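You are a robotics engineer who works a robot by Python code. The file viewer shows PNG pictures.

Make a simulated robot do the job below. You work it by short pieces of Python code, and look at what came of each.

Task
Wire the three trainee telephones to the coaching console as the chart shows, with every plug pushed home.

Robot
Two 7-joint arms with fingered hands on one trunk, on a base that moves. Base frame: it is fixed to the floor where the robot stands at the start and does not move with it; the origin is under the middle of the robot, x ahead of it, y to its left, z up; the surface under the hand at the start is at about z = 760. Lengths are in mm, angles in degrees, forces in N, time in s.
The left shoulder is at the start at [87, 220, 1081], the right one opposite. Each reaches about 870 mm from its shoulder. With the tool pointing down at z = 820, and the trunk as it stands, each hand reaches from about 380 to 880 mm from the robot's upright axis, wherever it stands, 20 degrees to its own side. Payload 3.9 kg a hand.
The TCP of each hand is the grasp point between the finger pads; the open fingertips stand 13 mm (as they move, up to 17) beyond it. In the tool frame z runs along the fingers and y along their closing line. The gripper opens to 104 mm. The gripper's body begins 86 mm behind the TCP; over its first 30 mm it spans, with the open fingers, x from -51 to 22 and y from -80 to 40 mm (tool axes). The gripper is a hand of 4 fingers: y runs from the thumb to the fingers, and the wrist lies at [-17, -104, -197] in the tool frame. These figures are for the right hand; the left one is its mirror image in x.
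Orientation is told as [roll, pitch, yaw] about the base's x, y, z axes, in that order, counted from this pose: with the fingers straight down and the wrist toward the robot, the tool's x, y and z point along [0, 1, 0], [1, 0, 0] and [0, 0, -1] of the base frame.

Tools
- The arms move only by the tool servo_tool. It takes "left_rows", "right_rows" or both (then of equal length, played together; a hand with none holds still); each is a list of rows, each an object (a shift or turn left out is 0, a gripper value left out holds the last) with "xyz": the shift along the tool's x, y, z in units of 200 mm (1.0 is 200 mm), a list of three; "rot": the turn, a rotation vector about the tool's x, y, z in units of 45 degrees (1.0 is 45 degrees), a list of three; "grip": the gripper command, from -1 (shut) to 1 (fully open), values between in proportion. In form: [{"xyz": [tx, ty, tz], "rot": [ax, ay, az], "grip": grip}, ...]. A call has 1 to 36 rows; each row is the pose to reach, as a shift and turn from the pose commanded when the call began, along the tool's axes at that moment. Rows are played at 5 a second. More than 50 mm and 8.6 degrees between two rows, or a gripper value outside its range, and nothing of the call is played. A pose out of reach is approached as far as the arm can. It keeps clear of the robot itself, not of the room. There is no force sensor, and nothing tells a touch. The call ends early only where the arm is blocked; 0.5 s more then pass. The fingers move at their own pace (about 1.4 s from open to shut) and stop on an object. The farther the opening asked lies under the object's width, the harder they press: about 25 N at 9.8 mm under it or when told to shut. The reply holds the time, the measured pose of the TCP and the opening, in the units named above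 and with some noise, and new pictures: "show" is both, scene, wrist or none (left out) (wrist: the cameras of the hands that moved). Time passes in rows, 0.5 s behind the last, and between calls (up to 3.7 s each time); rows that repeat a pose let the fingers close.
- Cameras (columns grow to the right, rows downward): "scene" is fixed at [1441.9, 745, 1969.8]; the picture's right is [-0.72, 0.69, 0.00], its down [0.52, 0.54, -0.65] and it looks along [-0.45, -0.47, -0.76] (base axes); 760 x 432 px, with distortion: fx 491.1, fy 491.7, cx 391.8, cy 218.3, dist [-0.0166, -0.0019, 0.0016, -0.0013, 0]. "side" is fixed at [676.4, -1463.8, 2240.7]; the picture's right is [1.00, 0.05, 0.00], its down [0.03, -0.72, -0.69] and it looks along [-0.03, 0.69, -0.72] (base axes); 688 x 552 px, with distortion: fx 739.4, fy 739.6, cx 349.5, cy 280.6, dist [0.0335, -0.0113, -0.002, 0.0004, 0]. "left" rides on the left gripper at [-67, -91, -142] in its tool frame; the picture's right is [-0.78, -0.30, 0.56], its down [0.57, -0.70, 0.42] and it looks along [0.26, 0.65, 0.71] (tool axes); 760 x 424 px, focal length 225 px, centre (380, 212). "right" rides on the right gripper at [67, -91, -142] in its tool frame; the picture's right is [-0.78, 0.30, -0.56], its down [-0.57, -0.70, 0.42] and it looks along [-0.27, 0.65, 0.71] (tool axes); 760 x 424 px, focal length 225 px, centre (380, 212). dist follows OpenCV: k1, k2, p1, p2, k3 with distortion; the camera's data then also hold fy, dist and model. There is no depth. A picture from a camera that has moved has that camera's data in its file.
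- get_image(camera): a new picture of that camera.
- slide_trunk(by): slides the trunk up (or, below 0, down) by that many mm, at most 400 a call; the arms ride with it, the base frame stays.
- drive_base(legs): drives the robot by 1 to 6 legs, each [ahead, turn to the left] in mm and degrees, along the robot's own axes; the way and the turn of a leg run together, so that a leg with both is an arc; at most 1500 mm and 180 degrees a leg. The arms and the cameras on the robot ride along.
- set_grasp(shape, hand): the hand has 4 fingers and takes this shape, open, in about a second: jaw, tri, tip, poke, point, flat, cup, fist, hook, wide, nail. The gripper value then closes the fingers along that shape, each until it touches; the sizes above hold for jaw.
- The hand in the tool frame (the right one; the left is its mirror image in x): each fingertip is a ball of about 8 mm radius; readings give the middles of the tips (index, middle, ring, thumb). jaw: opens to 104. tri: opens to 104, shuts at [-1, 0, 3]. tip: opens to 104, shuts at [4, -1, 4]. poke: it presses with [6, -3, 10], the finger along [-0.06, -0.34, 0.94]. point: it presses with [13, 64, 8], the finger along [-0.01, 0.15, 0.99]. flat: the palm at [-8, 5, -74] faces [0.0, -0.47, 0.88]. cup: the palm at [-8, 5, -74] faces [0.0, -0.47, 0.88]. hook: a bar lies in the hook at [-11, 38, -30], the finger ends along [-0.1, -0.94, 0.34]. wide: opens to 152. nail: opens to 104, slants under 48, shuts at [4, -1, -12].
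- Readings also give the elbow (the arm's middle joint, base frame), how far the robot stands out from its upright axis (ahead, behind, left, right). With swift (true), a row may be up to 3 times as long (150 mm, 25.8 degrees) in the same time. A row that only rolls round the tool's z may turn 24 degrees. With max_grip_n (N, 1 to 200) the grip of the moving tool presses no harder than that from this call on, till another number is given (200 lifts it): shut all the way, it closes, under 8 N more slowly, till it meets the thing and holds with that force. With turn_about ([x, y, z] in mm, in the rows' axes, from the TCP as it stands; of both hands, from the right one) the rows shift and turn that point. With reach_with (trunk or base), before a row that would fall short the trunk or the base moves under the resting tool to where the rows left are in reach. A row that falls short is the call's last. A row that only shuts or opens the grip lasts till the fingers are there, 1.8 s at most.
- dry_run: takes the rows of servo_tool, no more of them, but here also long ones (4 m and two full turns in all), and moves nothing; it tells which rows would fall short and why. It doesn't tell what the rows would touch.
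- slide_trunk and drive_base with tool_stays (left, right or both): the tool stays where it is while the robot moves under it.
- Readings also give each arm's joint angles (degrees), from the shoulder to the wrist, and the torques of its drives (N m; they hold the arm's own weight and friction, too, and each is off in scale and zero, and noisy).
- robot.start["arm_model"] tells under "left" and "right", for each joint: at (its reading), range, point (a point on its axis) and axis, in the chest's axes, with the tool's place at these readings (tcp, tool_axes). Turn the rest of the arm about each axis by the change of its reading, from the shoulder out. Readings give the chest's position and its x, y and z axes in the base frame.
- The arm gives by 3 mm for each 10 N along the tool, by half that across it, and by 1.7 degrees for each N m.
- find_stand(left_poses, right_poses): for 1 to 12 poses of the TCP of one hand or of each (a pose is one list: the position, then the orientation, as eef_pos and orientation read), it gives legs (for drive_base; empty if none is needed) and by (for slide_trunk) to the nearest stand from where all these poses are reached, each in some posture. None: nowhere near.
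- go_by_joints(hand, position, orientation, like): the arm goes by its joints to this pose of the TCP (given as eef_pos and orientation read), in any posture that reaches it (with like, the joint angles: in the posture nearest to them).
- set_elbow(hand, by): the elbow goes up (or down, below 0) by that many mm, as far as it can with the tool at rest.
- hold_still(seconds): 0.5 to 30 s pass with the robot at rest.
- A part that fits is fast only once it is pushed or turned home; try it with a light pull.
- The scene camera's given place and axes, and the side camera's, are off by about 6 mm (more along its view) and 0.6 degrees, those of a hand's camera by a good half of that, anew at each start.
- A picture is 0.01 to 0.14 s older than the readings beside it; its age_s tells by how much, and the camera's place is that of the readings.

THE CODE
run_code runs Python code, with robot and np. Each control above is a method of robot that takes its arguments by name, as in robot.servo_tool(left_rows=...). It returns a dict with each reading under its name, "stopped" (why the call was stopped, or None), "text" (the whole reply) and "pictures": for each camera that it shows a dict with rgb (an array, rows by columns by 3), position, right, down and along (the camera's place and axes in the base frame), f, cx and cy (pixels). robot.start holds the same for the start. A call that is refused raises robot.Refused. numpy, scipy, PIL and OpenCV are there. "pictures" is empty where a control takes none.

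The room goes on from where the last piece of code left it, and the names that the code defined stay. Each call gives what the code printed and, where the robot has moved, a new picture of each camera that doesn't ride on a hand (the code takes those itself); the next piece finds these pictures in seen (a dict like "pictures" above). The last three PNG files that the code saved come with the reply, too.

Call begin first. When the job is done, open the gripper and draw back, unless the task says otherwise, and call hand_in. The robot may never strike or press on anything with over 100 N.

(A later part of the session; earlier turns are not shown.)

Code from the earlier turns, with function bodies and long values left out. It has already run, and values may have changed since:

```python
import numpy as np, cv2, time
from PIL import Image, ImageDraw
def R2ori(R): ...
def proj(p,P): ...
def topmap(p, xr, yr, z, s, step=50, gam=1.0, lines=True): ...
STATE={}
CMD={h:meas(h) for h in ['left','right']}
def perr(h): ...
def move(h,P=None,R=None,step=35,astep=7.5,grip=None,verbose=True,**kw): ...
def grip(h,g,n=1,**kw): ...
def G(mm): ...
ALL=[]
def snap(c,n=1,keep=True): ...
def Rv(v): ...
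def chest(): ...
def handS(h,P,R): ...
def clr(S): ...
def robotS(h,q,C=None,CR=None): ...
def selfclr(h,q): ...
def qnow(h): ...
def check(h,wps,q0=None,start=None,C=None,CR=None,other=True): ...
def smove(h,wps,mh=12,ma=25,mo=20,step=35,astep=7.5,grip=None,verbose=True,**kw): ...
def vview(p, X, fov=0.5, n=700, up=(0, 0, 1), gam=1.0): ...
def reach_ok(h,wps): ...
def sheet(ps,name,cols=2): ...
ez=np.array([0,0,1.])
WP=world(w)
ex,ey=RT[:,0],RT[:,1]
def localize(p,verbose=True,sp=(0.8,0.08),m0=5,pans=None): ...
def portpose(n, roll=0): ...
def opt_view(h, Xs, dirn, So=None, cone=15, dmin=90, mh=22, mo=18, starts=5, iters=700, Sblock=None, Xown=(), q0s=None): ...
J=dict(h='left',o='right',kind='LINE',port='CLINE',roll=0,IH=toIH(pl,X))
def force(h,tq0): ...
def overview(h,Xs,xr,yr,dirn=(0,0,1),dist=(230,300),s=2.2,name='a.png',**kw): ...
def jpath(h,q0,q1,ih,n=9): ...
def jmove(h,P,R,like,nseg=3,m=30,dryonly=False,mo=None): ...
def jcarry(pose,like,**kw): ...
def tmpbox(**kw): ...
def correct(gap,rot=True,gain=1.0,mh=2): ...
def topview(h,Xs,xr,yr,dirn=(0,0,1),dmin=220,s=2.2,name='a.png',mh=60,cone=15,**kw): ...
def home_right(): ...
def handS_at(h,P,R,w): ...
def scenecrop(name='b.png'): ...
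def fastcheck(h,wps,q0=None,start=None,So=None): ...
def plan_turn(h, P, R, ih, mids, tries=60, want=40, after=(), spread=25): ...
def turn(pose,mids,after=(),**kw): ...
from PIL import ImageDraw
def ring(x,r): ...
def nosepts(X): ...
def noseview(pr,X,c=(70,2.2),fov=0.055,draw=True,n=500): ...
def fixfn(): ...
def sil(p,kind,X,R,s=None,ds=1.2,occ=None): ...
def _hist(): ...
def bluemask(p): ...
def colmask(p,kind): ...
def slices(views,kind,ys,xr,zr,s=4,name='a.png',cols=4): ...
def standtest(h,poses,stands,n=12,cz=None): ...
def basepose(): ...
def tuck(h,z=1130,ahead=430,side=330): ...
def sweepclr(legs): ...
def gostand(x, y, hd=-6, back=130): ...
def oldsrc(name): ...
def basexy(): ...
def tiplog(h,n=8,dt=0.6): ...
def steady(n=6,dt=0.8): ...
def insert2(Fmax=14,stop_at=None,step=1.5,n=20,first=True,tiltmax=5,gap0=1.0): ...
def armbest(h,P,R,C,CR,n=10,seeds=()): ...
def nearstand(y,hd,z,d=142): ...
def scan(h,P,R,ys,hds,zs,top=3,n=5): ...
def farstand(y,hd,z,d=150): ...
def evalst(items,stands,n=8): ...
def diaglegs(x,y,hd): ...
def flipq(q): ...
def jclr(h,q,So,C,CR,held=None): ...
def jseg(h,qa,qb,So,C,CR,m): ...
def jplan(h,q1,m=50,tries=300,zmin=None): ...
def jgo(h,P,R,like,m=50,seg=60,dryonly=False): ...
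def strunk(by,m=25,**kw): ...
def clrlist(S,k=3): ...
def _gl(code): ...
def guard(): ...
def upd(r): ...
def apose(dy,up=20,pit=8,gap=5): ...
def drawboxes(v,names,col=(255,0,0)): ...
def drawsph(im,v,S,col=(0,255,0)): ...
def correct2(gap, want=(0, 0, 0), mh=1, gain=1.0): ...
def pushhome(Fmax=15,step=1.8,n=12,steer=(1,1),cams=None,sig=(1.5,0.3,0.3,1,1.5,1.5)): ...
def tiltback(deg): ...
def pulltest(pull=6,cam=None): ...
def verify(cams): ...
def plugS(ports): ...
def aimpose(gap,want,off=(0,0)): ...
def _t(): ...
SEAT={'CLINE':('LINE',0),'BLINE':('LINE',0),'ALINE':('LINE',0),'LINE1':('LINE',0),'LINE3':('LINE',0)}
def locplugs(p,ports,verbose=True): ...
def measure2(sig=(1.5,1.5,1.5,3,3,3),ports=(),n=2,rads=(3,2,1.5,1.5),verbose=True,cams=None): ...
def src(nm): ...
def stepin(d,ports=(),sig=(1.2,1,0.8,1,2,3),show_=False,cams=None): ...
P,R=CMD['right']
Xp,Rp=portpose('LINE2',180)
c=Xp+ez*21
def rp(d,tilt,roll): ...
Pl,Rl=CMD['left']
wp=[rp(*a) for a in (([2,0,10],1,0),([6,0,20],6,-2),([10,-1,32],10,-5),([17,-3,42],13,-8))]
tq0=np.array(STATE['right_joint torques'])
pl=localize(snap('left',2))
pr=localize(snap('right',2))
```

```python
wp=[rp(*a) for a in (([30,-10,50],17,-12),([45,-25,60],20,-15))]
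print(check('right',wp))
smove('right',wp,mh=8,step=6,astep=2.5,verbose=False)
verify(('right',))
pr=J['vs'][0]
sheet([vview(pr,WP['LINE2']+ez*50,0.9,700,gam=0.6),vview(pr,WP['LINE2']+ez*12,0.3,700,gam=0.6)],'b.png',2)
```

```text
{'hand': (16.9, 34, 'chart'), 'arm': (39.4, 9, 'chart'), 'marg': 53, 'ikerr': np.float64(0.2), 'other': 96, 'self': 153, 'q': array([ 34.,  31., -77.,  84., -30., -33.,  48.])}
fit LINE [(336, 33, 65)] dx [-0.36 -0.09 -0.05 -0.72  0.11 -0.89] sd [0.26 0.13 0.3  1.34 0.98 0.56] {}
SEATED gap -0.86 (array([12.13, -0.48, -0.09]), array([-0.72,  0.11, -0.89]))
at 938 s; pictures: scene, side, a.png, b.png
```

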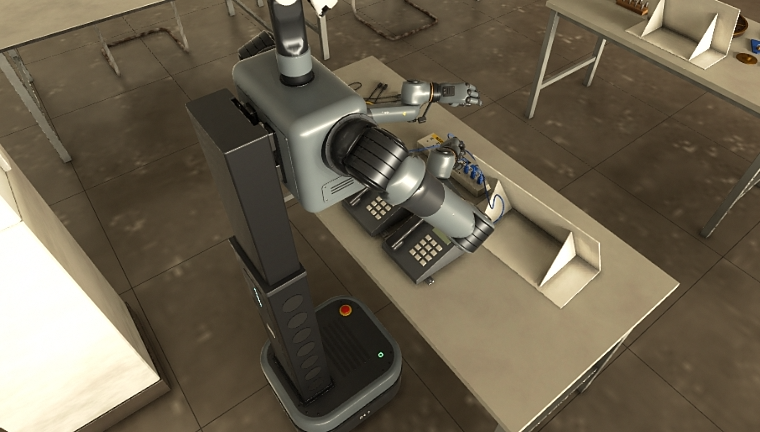

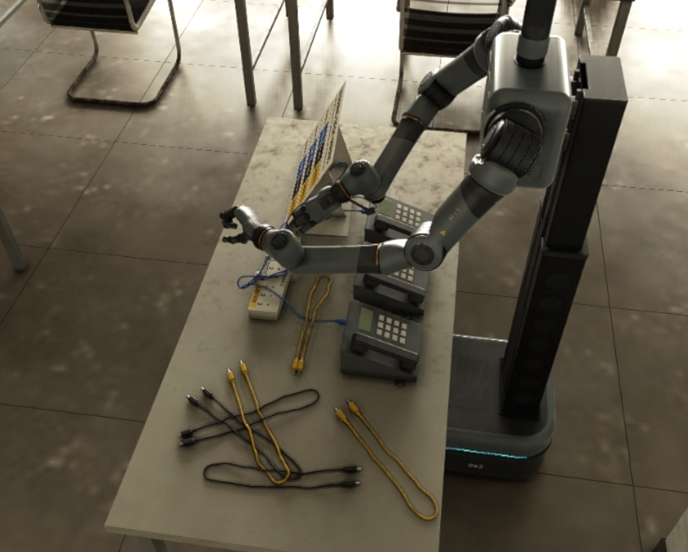

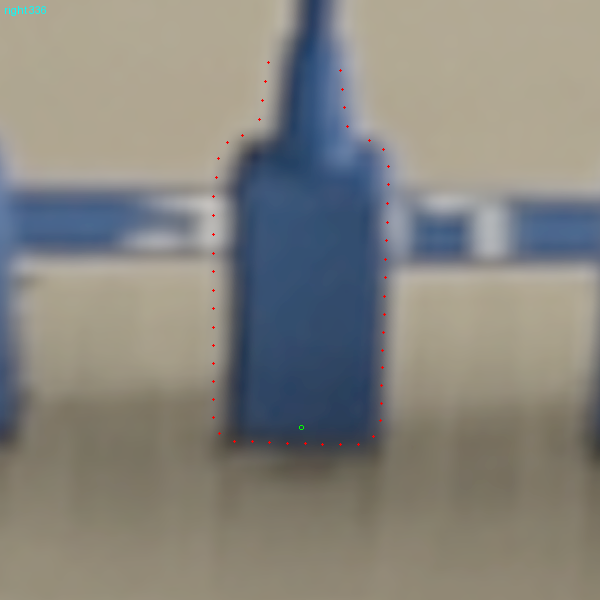

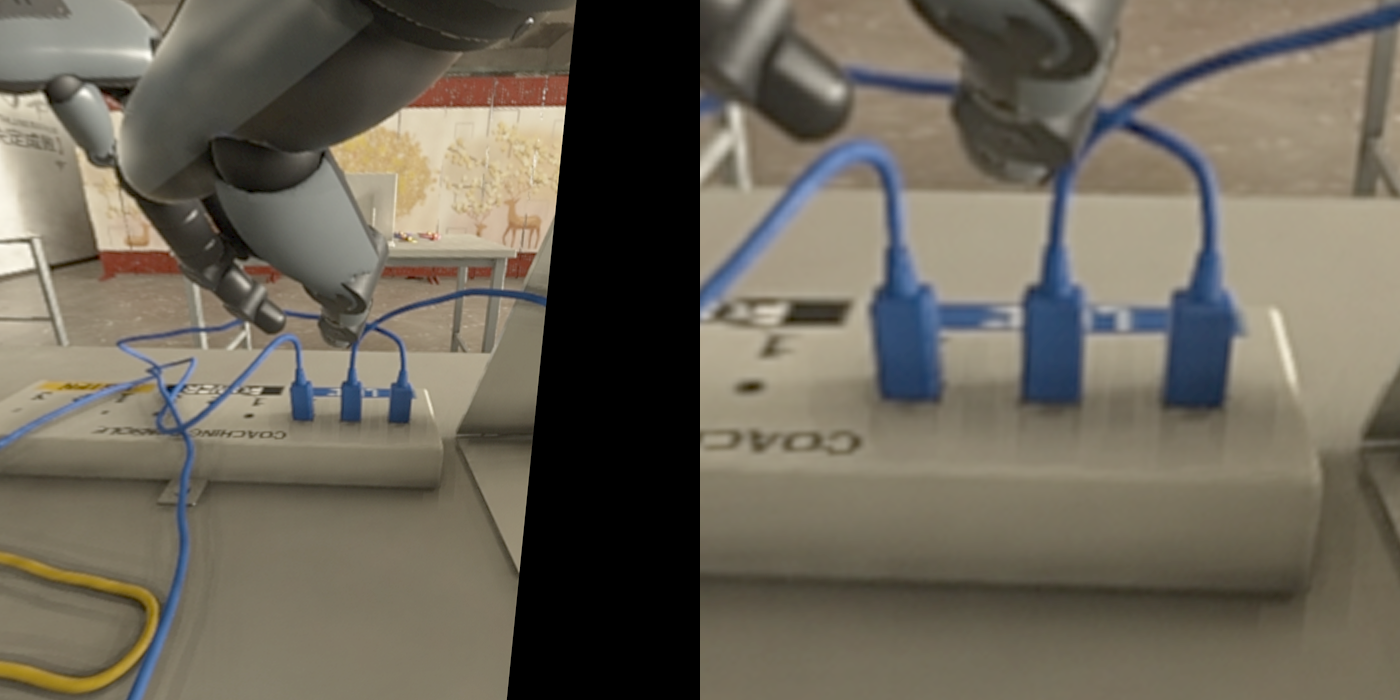

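```python
Pl,Rl=CMD['left']; print(check('left',[(Pl+np.array([0,-100,40]),Rl)]))
smove('left',[(Pl+np.array([0,-100,40]),Rl)],verbose=False)
wp=[rp(*a) for a in (([50,-60,75],24,-18),([50,-100,110],26,-20))]
print(check('right',wp))
smove('right',wp,mh=12,step=12,astep=3,verbose=False)
for nm in ['scenecrop','evalst','standtest','scan','armbest','postures','lst','jgo','goto','route2','opt_view','topview','sideview','oview','tuck','gostand','diaglegs','sweepclr','drive','strunk']:
    src(nm)
```

```text
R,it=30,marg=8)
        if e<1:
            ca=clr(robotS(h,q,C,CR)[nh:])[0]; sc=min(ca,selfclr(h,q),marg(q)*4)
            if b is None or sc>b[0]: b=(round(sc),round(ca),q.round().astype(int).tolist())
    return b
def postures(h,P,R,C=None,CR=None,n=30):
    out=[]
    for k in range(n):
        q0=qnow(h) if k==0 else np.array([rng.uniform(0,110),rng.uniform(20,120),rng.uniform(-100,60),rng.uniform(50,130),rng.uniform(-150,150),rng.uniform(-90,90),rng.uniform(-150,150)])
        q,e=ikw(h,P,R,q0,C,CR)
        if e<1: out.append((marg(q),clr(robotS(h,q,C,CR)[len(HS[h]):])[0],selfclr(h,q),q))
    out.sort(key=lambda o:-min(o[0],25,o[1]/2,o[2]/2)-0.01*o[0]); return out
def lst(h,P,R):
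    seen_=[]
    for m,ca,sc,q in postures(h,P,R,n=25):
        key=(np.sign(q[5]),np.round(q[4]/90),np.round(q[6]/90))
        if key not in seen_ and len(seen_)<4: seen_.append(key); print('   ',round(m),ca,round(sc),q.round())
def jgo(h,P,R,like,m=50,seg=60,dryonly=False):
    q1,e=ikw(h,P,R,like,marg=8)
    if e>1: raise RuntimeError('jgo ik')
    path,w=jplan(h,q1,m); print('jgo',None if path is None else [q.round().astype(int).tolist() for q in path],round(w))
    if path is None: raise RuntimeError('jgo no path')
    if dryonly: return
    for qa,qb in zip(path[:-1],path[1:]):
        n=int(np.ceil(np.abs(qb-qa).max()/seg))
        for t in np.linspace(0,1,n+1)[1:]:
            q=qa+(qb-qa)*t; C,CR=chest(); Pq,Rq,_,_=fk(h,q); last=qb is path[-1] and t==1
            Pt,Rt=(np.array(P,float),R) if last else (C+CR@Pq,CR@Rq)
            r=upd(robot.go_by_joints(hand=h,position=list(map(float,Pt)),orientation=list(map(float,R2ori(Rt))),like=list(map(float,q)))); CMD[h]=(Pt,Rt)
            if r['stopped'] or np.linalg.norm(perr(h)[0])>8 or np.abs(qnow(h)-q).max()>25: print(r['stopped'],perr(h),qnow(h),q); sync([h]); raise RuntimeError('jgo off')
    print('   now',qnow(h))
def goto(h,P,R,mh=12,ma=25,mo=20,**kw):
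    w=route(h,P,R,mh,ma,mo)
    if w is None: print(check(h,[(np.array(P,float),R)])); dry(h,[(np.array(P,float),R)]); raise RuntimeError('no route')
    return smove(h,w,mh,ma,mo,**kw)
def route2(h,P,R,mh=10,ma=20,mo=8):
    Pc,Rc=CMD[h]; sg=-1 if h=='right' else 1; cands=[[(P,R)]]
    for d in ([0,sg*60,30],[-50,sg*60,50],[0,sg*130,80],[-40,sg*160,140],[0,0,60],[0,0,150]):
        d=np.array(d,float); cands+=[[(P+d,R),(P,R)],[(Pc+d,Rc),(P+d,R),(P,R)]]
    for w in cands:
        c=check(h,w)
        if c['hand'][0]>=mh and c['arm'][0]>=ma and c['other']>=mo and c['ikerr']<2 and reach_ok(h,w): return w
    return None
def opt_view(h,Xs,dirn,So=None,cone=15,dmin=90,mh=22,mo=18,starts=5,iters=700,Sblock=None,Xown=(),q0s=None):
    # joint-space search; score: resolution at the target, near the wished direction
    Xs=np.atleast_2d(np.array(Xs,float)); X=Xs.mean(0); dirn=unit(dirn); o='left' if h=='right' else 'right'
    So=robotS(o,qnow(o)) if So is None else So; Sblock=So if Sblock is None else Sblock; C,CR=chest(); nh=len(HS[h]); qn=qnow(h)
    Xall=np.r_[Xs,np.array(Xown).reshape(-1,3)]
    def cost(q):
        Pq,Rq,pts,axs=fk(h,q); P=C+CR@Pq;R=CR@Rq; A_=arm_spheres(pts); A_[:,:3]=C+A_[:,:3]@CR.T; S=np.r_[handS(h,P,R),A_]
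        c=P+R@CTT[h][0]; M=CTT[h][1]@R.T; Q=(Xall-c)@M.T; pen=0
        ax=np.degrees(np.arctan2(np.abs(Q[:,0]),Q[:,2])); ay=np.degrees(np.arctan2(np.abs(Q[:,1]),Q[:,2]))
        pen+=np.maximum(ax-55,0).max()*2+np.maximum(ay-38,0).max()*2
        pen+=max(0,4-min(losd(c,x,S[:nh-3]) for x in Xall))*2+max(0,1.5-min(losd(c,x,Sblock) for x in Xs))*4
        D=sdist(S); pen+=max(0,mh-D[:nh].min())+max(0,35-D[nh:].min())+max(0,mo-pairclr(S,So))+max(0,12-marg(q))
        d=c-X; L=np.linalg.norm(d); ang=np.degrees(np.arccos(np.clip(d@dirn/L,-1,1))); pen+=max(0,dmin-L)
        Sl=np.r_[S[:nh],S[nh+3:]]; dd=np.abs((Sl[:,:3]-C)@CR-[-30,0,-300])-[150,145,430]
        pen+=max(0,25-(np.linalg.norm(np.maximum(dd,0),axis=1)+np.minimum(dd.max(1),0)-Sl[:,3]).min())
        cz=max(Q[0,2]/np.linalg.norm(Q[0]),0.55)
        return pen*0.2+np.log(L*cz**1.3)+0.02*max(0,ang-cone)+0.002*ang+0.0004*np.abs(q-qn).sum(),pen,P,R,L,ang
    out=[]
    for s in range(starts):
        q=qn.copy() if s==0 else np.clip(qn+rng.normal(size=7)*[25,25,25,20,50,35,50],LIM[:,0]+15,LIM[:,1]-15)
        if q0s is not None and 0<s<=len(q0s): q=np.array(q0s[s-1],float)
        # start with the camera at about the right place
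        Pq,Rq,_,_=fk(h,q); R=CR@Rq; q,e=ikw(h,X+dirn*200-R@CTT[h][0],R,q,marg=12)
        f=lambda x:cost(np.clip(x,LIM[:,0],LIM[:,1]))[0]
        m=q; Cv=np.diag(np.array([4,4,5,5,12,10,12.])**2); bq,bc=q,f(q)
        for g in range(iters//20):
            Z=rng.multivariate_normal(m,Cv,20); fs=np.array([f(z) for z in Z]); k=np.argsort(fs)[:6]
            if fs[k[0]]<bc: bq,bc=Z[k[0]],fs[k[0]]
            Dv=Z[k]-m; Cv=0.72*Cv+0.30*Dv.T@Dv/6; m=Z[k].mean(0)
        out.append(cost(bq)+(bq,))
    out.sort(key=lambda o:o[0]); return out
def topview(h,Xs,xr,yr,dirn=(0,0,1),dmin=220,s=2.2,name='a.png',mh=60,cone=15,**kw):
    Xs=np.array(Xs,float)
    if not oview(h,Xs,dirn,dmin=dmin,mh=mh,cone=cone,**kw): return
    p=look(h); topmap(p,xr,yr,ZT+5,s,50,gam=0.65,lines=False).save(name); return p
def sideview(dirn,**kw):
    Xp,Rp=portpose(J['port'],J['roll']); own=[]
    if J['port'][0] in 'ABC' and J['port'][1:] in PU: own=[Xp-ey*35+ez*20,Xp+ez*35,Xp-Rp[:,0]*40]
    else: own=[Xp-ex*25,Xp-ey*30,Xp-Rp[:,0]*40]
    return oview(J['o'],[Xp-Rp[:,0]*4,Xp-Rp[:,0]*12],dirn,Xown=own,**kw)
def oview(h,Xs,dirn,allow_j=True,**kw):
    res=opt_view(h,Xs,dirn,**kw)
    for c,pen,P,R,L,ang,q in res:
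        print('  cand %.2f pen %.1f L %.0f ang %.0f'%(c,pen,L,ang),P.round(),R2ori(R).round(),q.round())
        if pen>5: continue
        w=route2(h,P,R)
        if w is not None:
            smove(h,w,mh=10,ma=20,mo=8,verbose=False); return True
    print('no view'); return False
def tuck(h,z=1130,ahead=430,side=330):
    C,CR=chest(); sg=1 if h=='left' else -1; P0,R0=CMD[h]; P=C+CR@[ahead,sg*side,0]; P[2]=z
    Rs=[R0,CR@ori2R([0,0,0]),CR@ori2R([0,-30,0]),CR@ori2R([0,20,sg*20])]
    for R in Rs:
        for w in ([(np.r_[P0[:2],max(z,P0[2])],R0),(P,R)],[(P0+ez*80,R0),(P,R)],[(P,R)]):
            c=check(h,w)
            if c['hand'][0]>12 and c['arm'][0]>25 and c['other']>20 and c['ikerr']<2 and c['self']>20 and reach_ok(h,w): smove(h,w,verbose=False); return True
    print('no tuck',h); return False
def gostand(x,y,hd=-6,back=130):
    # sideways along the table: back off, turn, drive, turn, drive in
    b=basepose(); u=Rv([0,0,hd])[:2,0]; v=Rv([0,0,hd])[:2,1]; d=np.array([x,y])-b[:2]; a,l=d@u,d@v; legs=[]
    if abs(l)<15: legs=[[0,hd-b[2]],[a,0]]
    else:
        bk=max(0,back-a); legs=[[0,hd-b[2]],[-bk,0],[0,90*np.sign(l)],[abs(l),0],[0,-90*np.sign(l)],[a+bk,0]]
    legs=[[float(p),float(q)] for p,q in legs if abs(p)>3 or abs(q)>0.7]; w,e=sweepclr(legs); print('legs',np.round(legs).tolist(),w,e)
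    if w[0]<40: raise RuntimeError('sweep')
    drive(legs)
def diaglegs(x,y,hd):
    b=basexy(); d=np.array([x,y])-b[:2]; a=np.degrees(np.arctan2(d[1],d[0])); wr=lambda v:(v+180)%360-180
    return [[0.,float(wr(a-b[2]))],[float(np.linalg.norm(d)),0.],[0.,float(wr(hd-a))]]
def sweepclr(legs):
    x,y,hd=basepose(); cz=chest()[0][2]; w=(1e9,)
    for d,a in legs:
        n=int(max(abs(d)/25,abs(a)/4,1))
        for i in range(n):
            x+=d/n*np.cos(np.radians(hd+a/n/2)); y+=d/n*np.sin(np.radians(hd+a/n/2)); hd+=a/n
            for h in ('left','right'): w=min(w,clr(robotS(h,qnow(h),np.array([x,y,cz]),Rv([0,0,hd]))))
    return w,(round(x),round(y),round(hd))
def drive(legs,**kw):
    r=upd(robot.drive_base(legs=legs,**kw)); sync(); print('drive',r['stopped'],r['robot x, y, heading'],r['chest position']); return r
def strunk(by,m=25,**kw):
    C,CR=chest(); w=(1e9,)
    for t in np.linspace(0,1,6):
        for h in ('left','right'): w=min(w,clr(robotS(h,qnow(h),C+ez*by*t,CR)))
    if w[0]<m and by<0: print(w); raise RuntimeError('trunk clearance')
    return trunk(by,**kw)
at 941 s; pictures: scene, side
```

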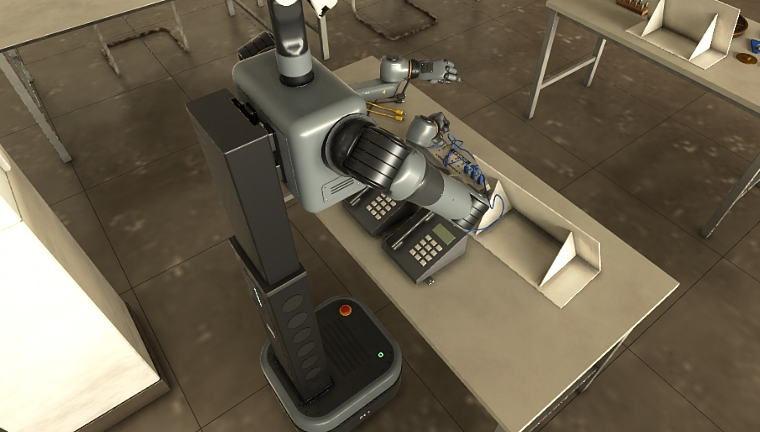

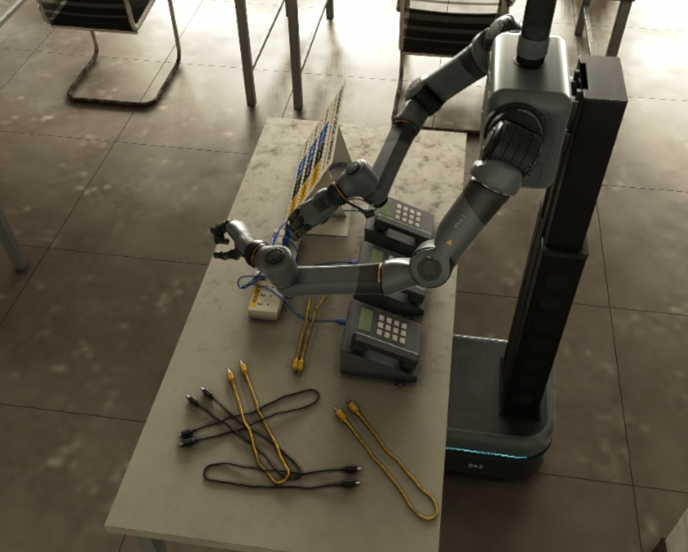

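```python
import time
CV=[p for p in ALL if p.get('id') in (335,336)] if isinstance(ALL,list) else None
print(type(ALL),len(ALL),None if CV is None else len(CV))
pr=localize(snap('right',2)); CV.append(pr)
print(qnow('left'),qnow('right'),CMD['left'][0],CMD['right'][0])
res=opt_view('left',[[470,-200,790],[500,-360,765],[420,-60,795],[330,-120,800]],(0.2,-0.2,1),dmin=230,mh=60,cone=20)
for c,pen,P,R,L,ang,q in res: print('%.2f %.1f %.0f %.0f'%(c,pen,L,ang),P.round(),q.round())
```

```text
<class 'list'> 337 2
loc 337 right {'con': 17} out 0 med 0.14 d [-0.04 -0.34  0.66  0.03 -0.06 -0.03]
[ 21.6  25.7 -10.2  58.1 -53.4  31.8  39.1] [ 40.7  22.6 -77.5  88.7 -12.7 -49.4  39.7] [ 292.9  -158.16 1002.09] [478.87 -26.09 930.22]
5.21 0.0 260 16 [ 334. -222.  928.] [ 39.  34. -39.  69.  28. -64. -20.]
5.21 0.0 231 10 [ 418. -286.  841.] [ 15.  58. -54.  78. -12. -20. 135.]
5.26 0.0 240 16 [ 363. -279.  875.] [ 42.  56. -65.  53. -69.  29. 100.]
5.28 0.0 231 15 [ 369. -266.  876.] [  23.   33.   -8.   63. -136.   53.   96.]
5.50 0.0 232 20 [ 499. -102.  865.] [  18.   34.  -19.   71. -121.   76.  -87.]
at 941 s; pictures: none, as the robot has not moved
```

```python
p=topview('left',[[470,-200,790],[500,-360,765],[420,-60,795],[330,-120,800]],(270,680),(-420,60),dirn=(0.2,-0.2,1),dmin=230,s=2.2,mh=60,cone=20)
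if p is not None: CV.append(p); print(p['position'])
```

```text
cand 5.20 pen 0.0 L 231 ang 12 [ 406. -253.  864.] [ -16.   -3. -149.] [  7.  13.  -5.  83.  -9. -51.  56.]
loc 338 left {'con': 13} out 0 med 0.09 d [ 0.09  0.45 -0.23  0.02  0.03  0.01]
[ 474.86 -179.25 1014.02]
at 945 s; pictures: scene, side, a.png
```

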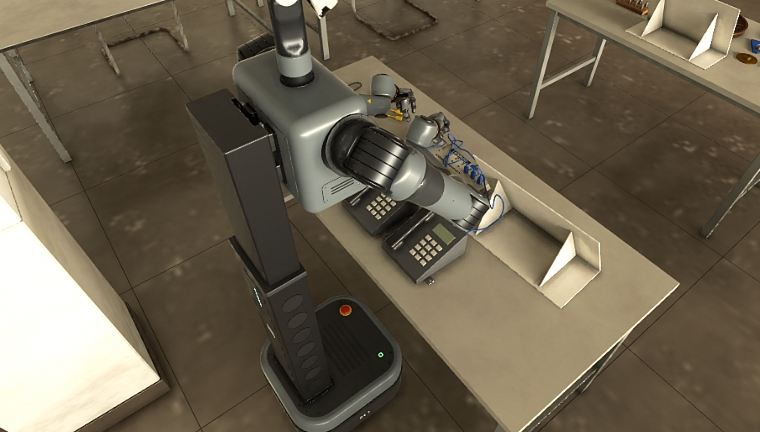

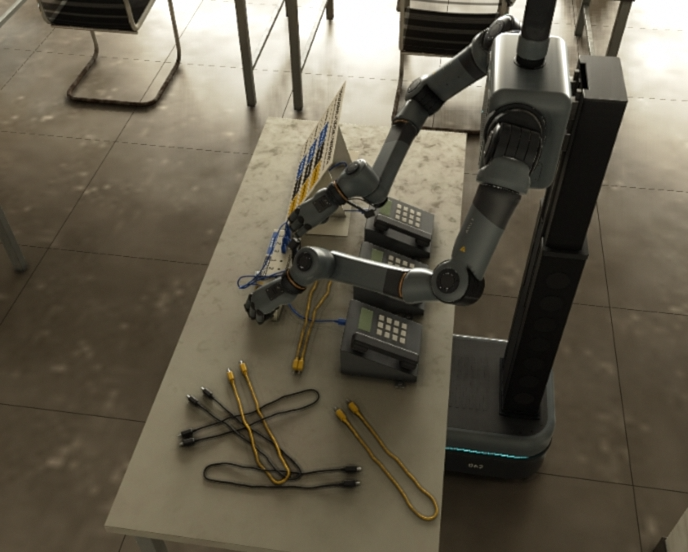

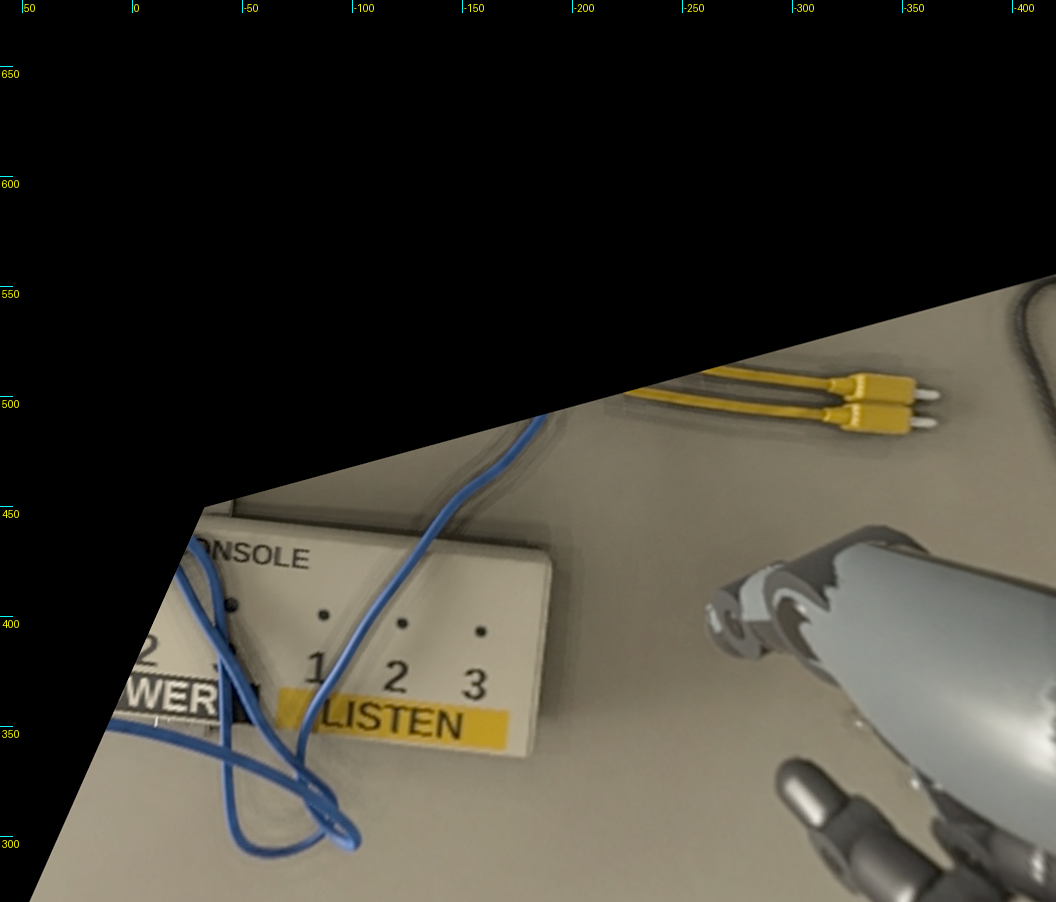

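```python
P,R=CMD['right']; w=[(P+np.array([20,0,120]),R),(P+np.array([120,150,230]),R)]; print(check('right',w),reach_ok('right',w))
smove('right',w[:1],verbose=False); p=localize(snap('right',2)); CV.append(p)
smove('right',w[1:],verbose=False)
P,R=CMD['left']; w=[(P+np.array([0,0,40]),R),(P+np.array([50,130,50]),R)]; print(check('left',w),reach_ok('left',w))
smove('left',w,verbose=False); p=localize(snap('left',2)); CV.append(p)
def cmask(p,col):
    a=p['rgb'].astype(float); r,g,b=a[...,0],a[...,1],a[...,2]
    if col=='blue': return (b>r*1.22)&(b>g*1.05)
    if col=='yellow': return (b<r*0.55)&(g>r*0.6)&(r>50)
    if col=='black': return (a.mean(2)<cv2.medianBlur(p['rgb'],15).mean(2)*0.72)
sheet([np.where(cmask(p,'blue')[...,None],[255,0,0],p['rgb']).astype(np.uint8) for p in CV],'a.png',2)
```

```text
{'hand': (103.1, 8, 'chart'), 'arm': (104.2, 8, 'chart'), 'marg': 2, 'ikerr': np.float64(0.2), 'other': 69, 'self': -57, 'q': array([ -2., -11., -34., 142., -12., -89., -43.])} True
loc 339 right {'con': 21} out 0 med 0.09 d [ 0.63  0.05  0.08  0.02  0.02 -0.01]
{'hand': (96.6, 8, 'console'), 'arm': (155.8, 8, 'hsC'), 'marg': 43, 'ikerr': np.float64(0.0), 'other': 151, 'self': 155, 'q': array([ 12.,  35., -41., 101.,  -6., -70.,  95.])} True
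loc 340 left {'con': 25, 'C': 6} out 0 med 0.06 d [-0.08  0.23  0.35 -0.06 -0.    0.05]
at 951 s; pictures: scene, side, a.png
```

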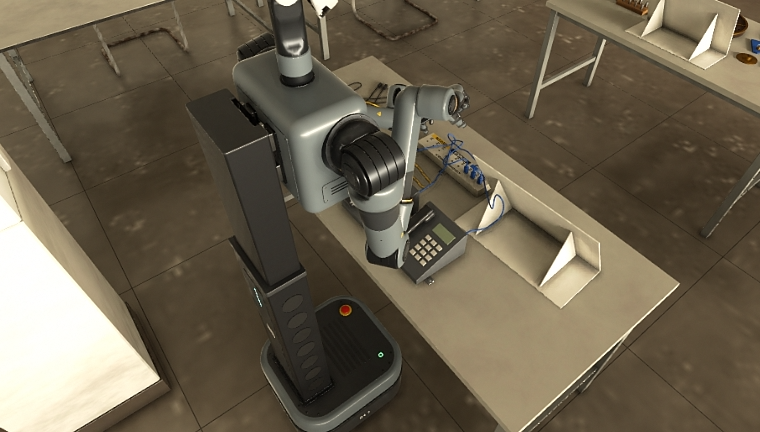

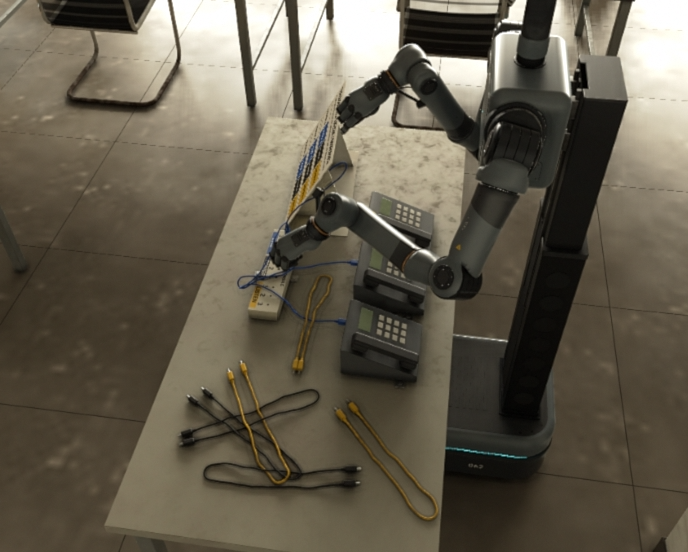

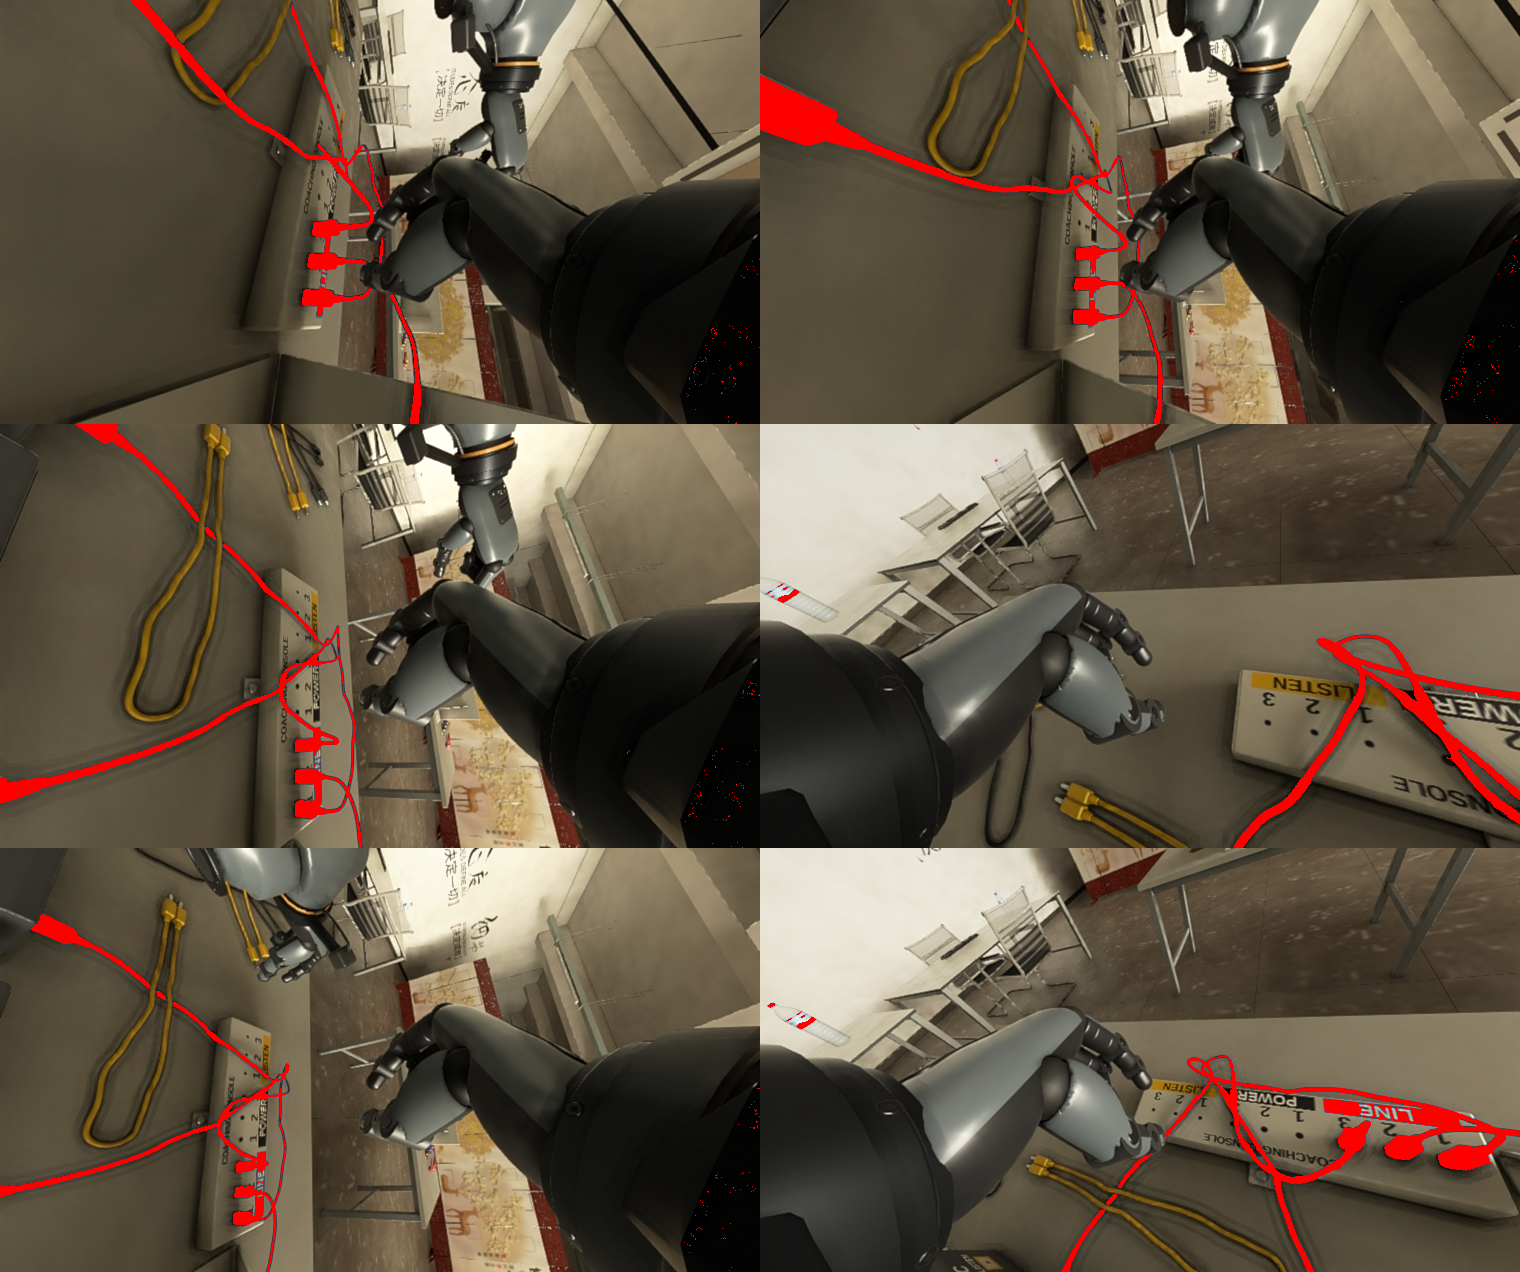

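```python
print(qnow('right'),perr('right'),selfclr('right',qnow('right')),clr(robotS('right',qnow('right'))))
def carve(views,col,xr,yr,zr,st=2.5,minv=3,dil=1):
    g=np.stack(np.meshgrid(np.arange(*xr,st),np.arange(*yr,st),np.arange(*zr,st),indexing='ij'),-1).reshape(-1,3).astype(np.float32)
    hit=np.zeros(len(g),int); miss=np.zeros(len(g),int)
    for p in views:
        m=cv2.dilate(cmask(p,col).astype(np.uint8),np.ones((2*dil+1,)*2,np.uint8))>0
        Q=(g-p['position'])@np.array([p['right'],p['down'],p['along']]).T; ok=Q[:,2]>20
        uv=np.round(proj(p,g)).astype(int); ok&=(uv[:,0]>=0)&(uv[:,0]<m.shape[1])&(uv[:,1]>=0)&(uv[:,1]<m.shape[0])
        hh=np.zeros(len(g),bool); hh[ok]=m[uv[ok,1],uv[ok,0]]; hit+=hh; miss+=ok&~hh
    return g,hit,miss
g_,hit,miss=carve(CV,'blue',(270,640),(-240,200),(761,900))
BC=g_[(hit>=4)&(miss<=1)|(hit>=3)&(miss==0)]
BC=BC[(BC[:,2]>796)|(np.abs((BC-WP['POWER1'])@ex+5)>48)]
print(len(BC))
def plotpts(sets,name='a.png',xr=(250,680),yr=(-420,260),s=1.6,zr=(760,900),extra=None):
    W=int((yr[1]-yr[0])*s); H=int((xr[1]-xr[0])*s); H2=int((zr[1]-zr[0])*s)+20
    im=Image.new('RGB',(W,H+H2),'white'); d=ImageDraw.Draw(im)
    for x in range(int(np.ceil(xr[0]/50))*50,xr[1],50): d.line([0,(xr[1]-x)*s,W,(xr[1]-x)*s],fill=(225,225,225)); d.text((2,(xr[1]-x)*s),str(x),fill='black')
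    for y in range(int(np.ceil(yr[0]/50))*50,yr[1],50): d.line([(yr[1]-y)*s,0,(yr[1]-y)*s,H+H2],fill=(225,225,225)); d.text(((yr[1]-y)*s,2),str(y),fill='black')
    for z in range(760,zr[1],20): d.line([0,H+H2-(z-zr[0])*s-5,W,H+H2-(z-zr[0])*s-5],fill=(225,225,225)); d.text((2,H+H2-(z-zr[0])*s-15),str(z),fill='black')
    for pts,colr in sets:
        for q in sorted(pts.tolist(),key=lambda q:q[2]):
            r=(q[3] if len(q)>3 else 1)*s; t=np.clip((q[2]-760)/110,0,1); c=colr or tuple(int(v) for v in cv2.applyColorMap(np.uint8([[t*255]]),cv2.COLORMAP_JET)[0,0][::-1])
            u=(yr[1]-q[1])*s
            for v in ((xr[1]-q[0])*s,H+H2-(q[2]-zr[0])*s-5): d.ellipse([u-r,v-r,u+r,v+r],**({'fill':c} if len(q)==3 else {'outline':c}))
    for n,X in WP.items():
        u,v=(yr[1]-X[1])*s,(xr[1]-X[0])*s; d.ellipse([u-4,v-4,u+4,v+4],outline='black')
    im.save(name)
from PIL import ImageDraw
plotpts([(BC,None)],xr=(250,680),yr=(-280,220),s=2.2)
```

```text
[  2.5   2.2 -34.7 143.9  -6.5 -88.5 -31. ] (array([ 0.83, -0.21,  1.48]), array([0.02, 0.23, 0.01])) 6.780923478205409 (132.5, 8, 'chart')
13743
at 951 s; pictures: a.png
```

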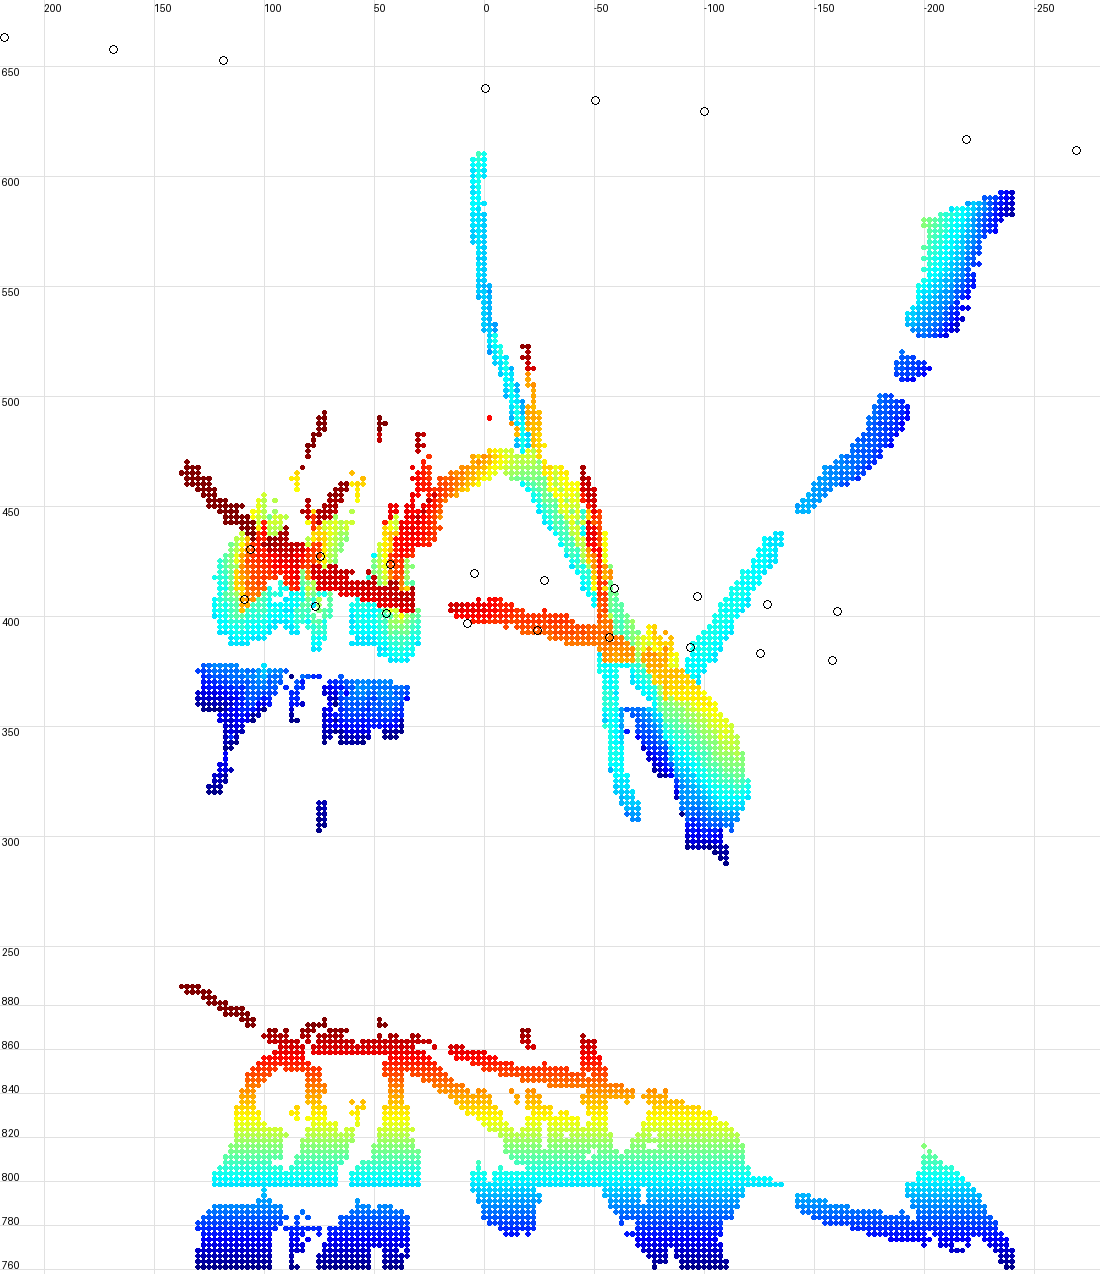

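```python
ims=[topmap(p,(290,500),(-190,60),795,3,50,gam=0.6,lines=False) for p in (CV[3],CV[5],CV[4],CV[2])]
sheet([np.array(i) for i in ims],'a.png',2)
```

```text
at 951 s; pictures: a.png
```

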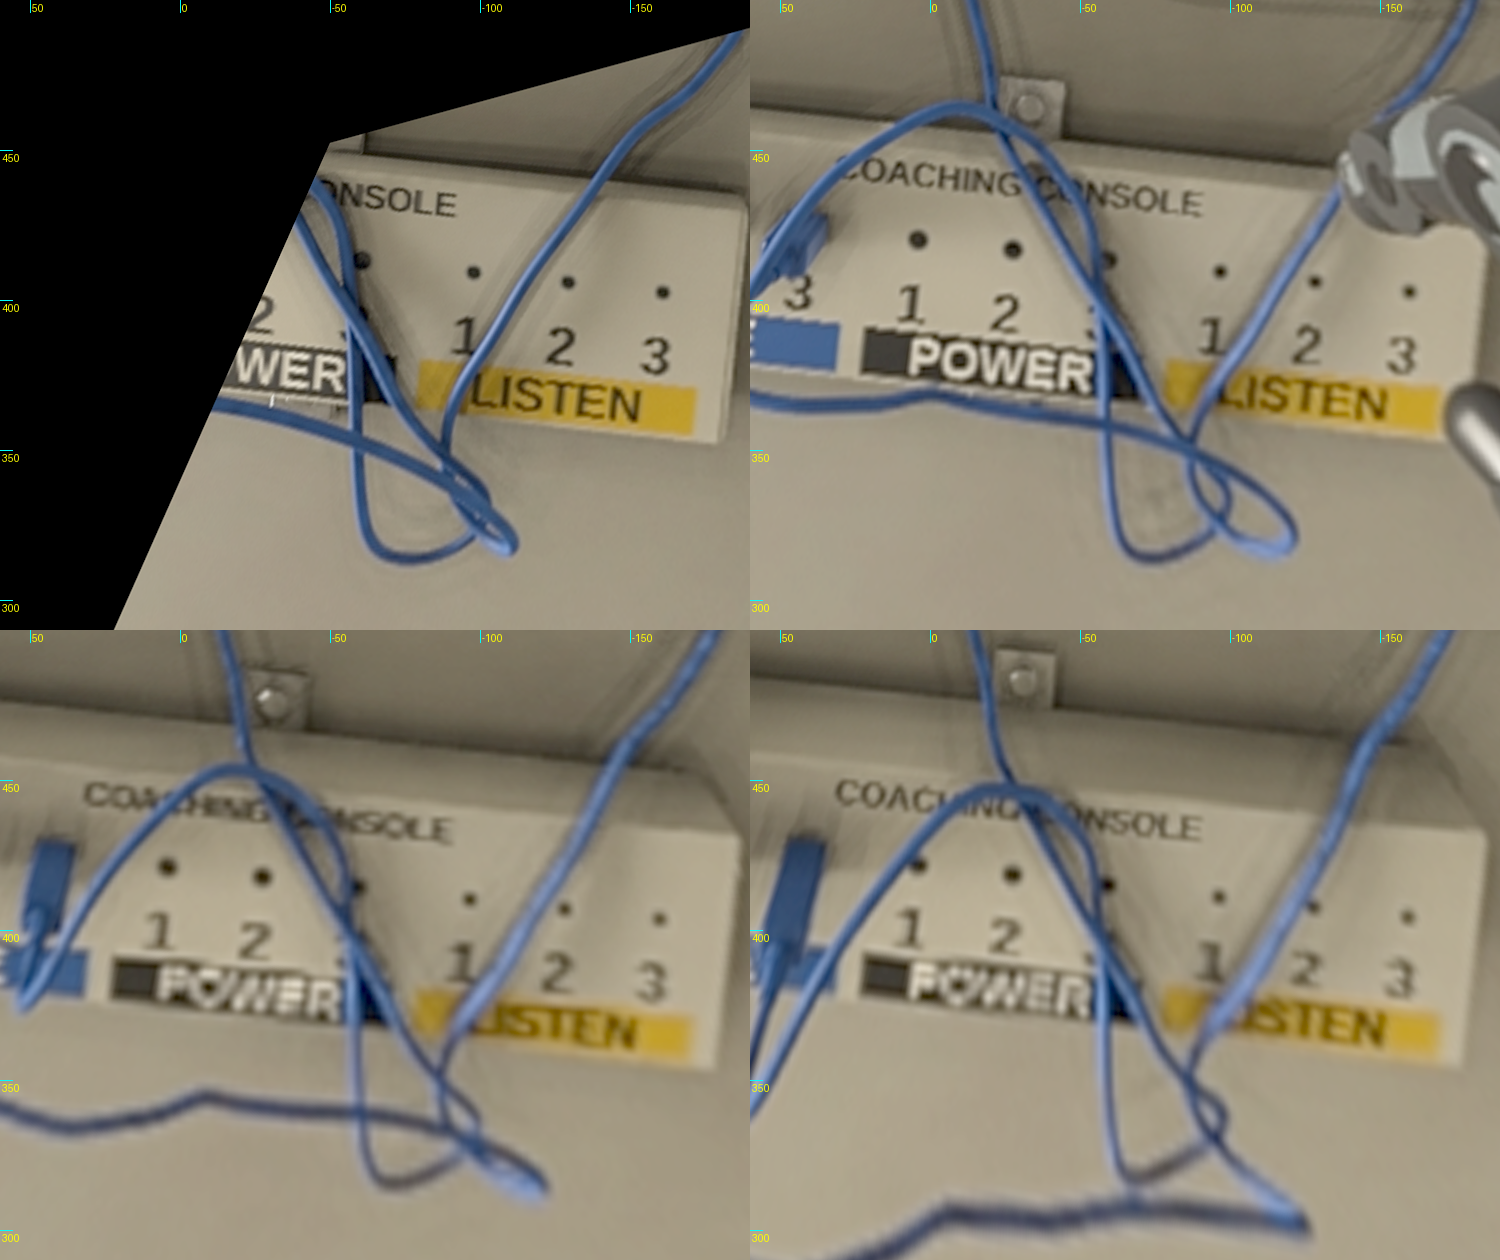

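```python
strunk(70); print(chest()[0],CMD['left'][0],CMD['right'][0])
print(tuck('right',z=1220,ahead=480,side=330), qnow('right'))
print(tuck('left',z=1220,ahead=480,side=330), qnow('left'))
print(basexy(),basepose())
for h in ('left','right'): print(CMD[h][0],R2ori(CMD[h][1]),selfclr(h,qnow(h)),robotS(h,qnow(h))[:,2].min())
print({k:v for k,v in STATE.items() if 'stand' in k or 'out' in k})
```

```text
trunk None [1051.7, 6.1, 1403.9]
[1051.7    6.1 1403.9] [ 457.4 -122.   983.3] [ 600.6  123.9 1230.2]
no tuck right
False [  2.2   1.6 -34.7 143.9  -6.8 -88.5 -31.6]
True [ -3.7  46.1   2.6 141.7  22.9 -94.4  69.5]
Traceback (most recent call last):
  File "code210", line 4, in <module>
    print(basexy(),basepose())
                   ~~~~~~~~^^
TypeError: basepose() missing 2 required positional arguments: 'p' and 'mode'
at 955 s; pictures: scene, side
```

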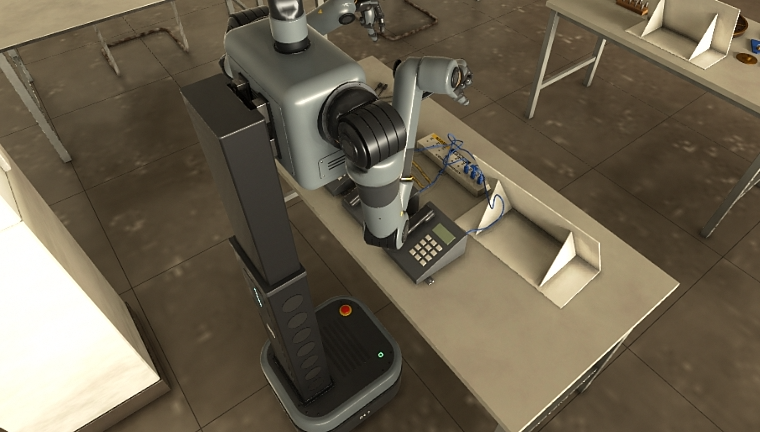

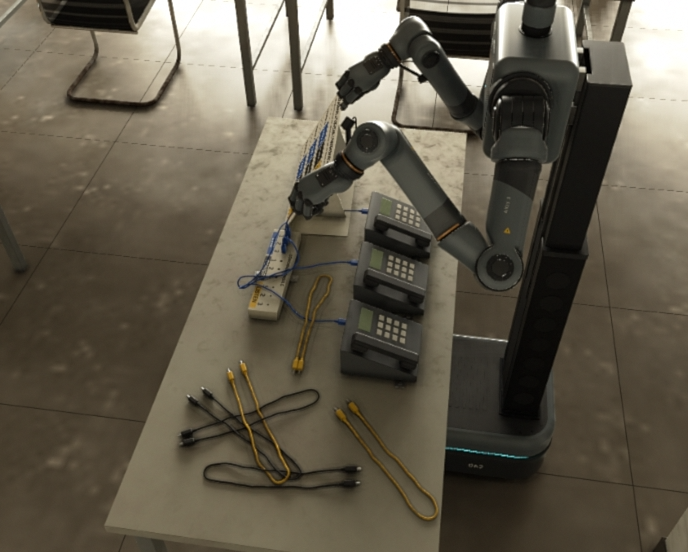

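```python
C,CR=chest(); P=C+CR@[500,-270,0]; P[2]=1210; print(check('right',[(P,CMD['right'][1])]))
smove('right',(P,CMD['right'][1]),verbose=False)
for h in ('left','right'): print(CMD[h][0],R2ori(CMD[h][1]),qnow(h),selfclr(h,qnow(h)),robotS(h,qnow(h))[:,2].min())
print(basexy()); print({k:v for k,v in STATE.items() if 'stand' in k or 'out' in k})
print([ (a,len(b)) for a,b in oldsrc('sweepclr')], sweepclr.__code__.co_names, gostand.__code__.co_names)
for nm in ['evalst','standtest','scan','armbest']: src(nm)
```

```text
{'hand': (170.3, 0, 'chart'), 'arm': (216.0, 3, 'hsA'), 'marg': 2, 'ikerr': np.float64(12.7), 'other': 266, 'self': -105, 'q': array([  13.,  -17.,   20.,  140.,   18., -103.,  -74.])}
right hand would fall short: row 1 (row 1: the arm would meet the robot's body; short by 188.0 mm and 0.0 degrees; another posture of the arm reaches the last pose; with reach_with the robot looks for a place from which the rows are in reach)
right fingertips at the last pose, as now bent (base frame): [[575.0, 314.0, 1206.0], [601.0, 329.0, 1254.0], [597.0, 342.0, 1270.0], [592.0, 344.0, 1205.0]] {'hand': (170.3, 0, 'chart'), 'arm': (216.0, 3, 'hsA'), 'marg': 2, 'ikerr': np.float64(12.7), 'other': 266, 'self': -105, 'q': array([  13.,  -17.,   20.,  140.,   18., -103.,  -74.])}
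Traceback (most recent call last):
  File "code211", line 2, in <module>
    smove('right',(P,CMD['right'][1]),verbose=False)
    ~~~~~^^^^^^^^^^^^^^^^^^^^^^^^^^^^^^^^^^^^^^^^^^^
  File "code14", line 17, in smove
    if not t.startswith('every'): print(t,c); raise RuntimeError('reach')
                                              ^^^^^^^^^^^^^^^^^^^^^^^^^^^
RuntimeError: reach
at 955 s; pictures: scene, side
```

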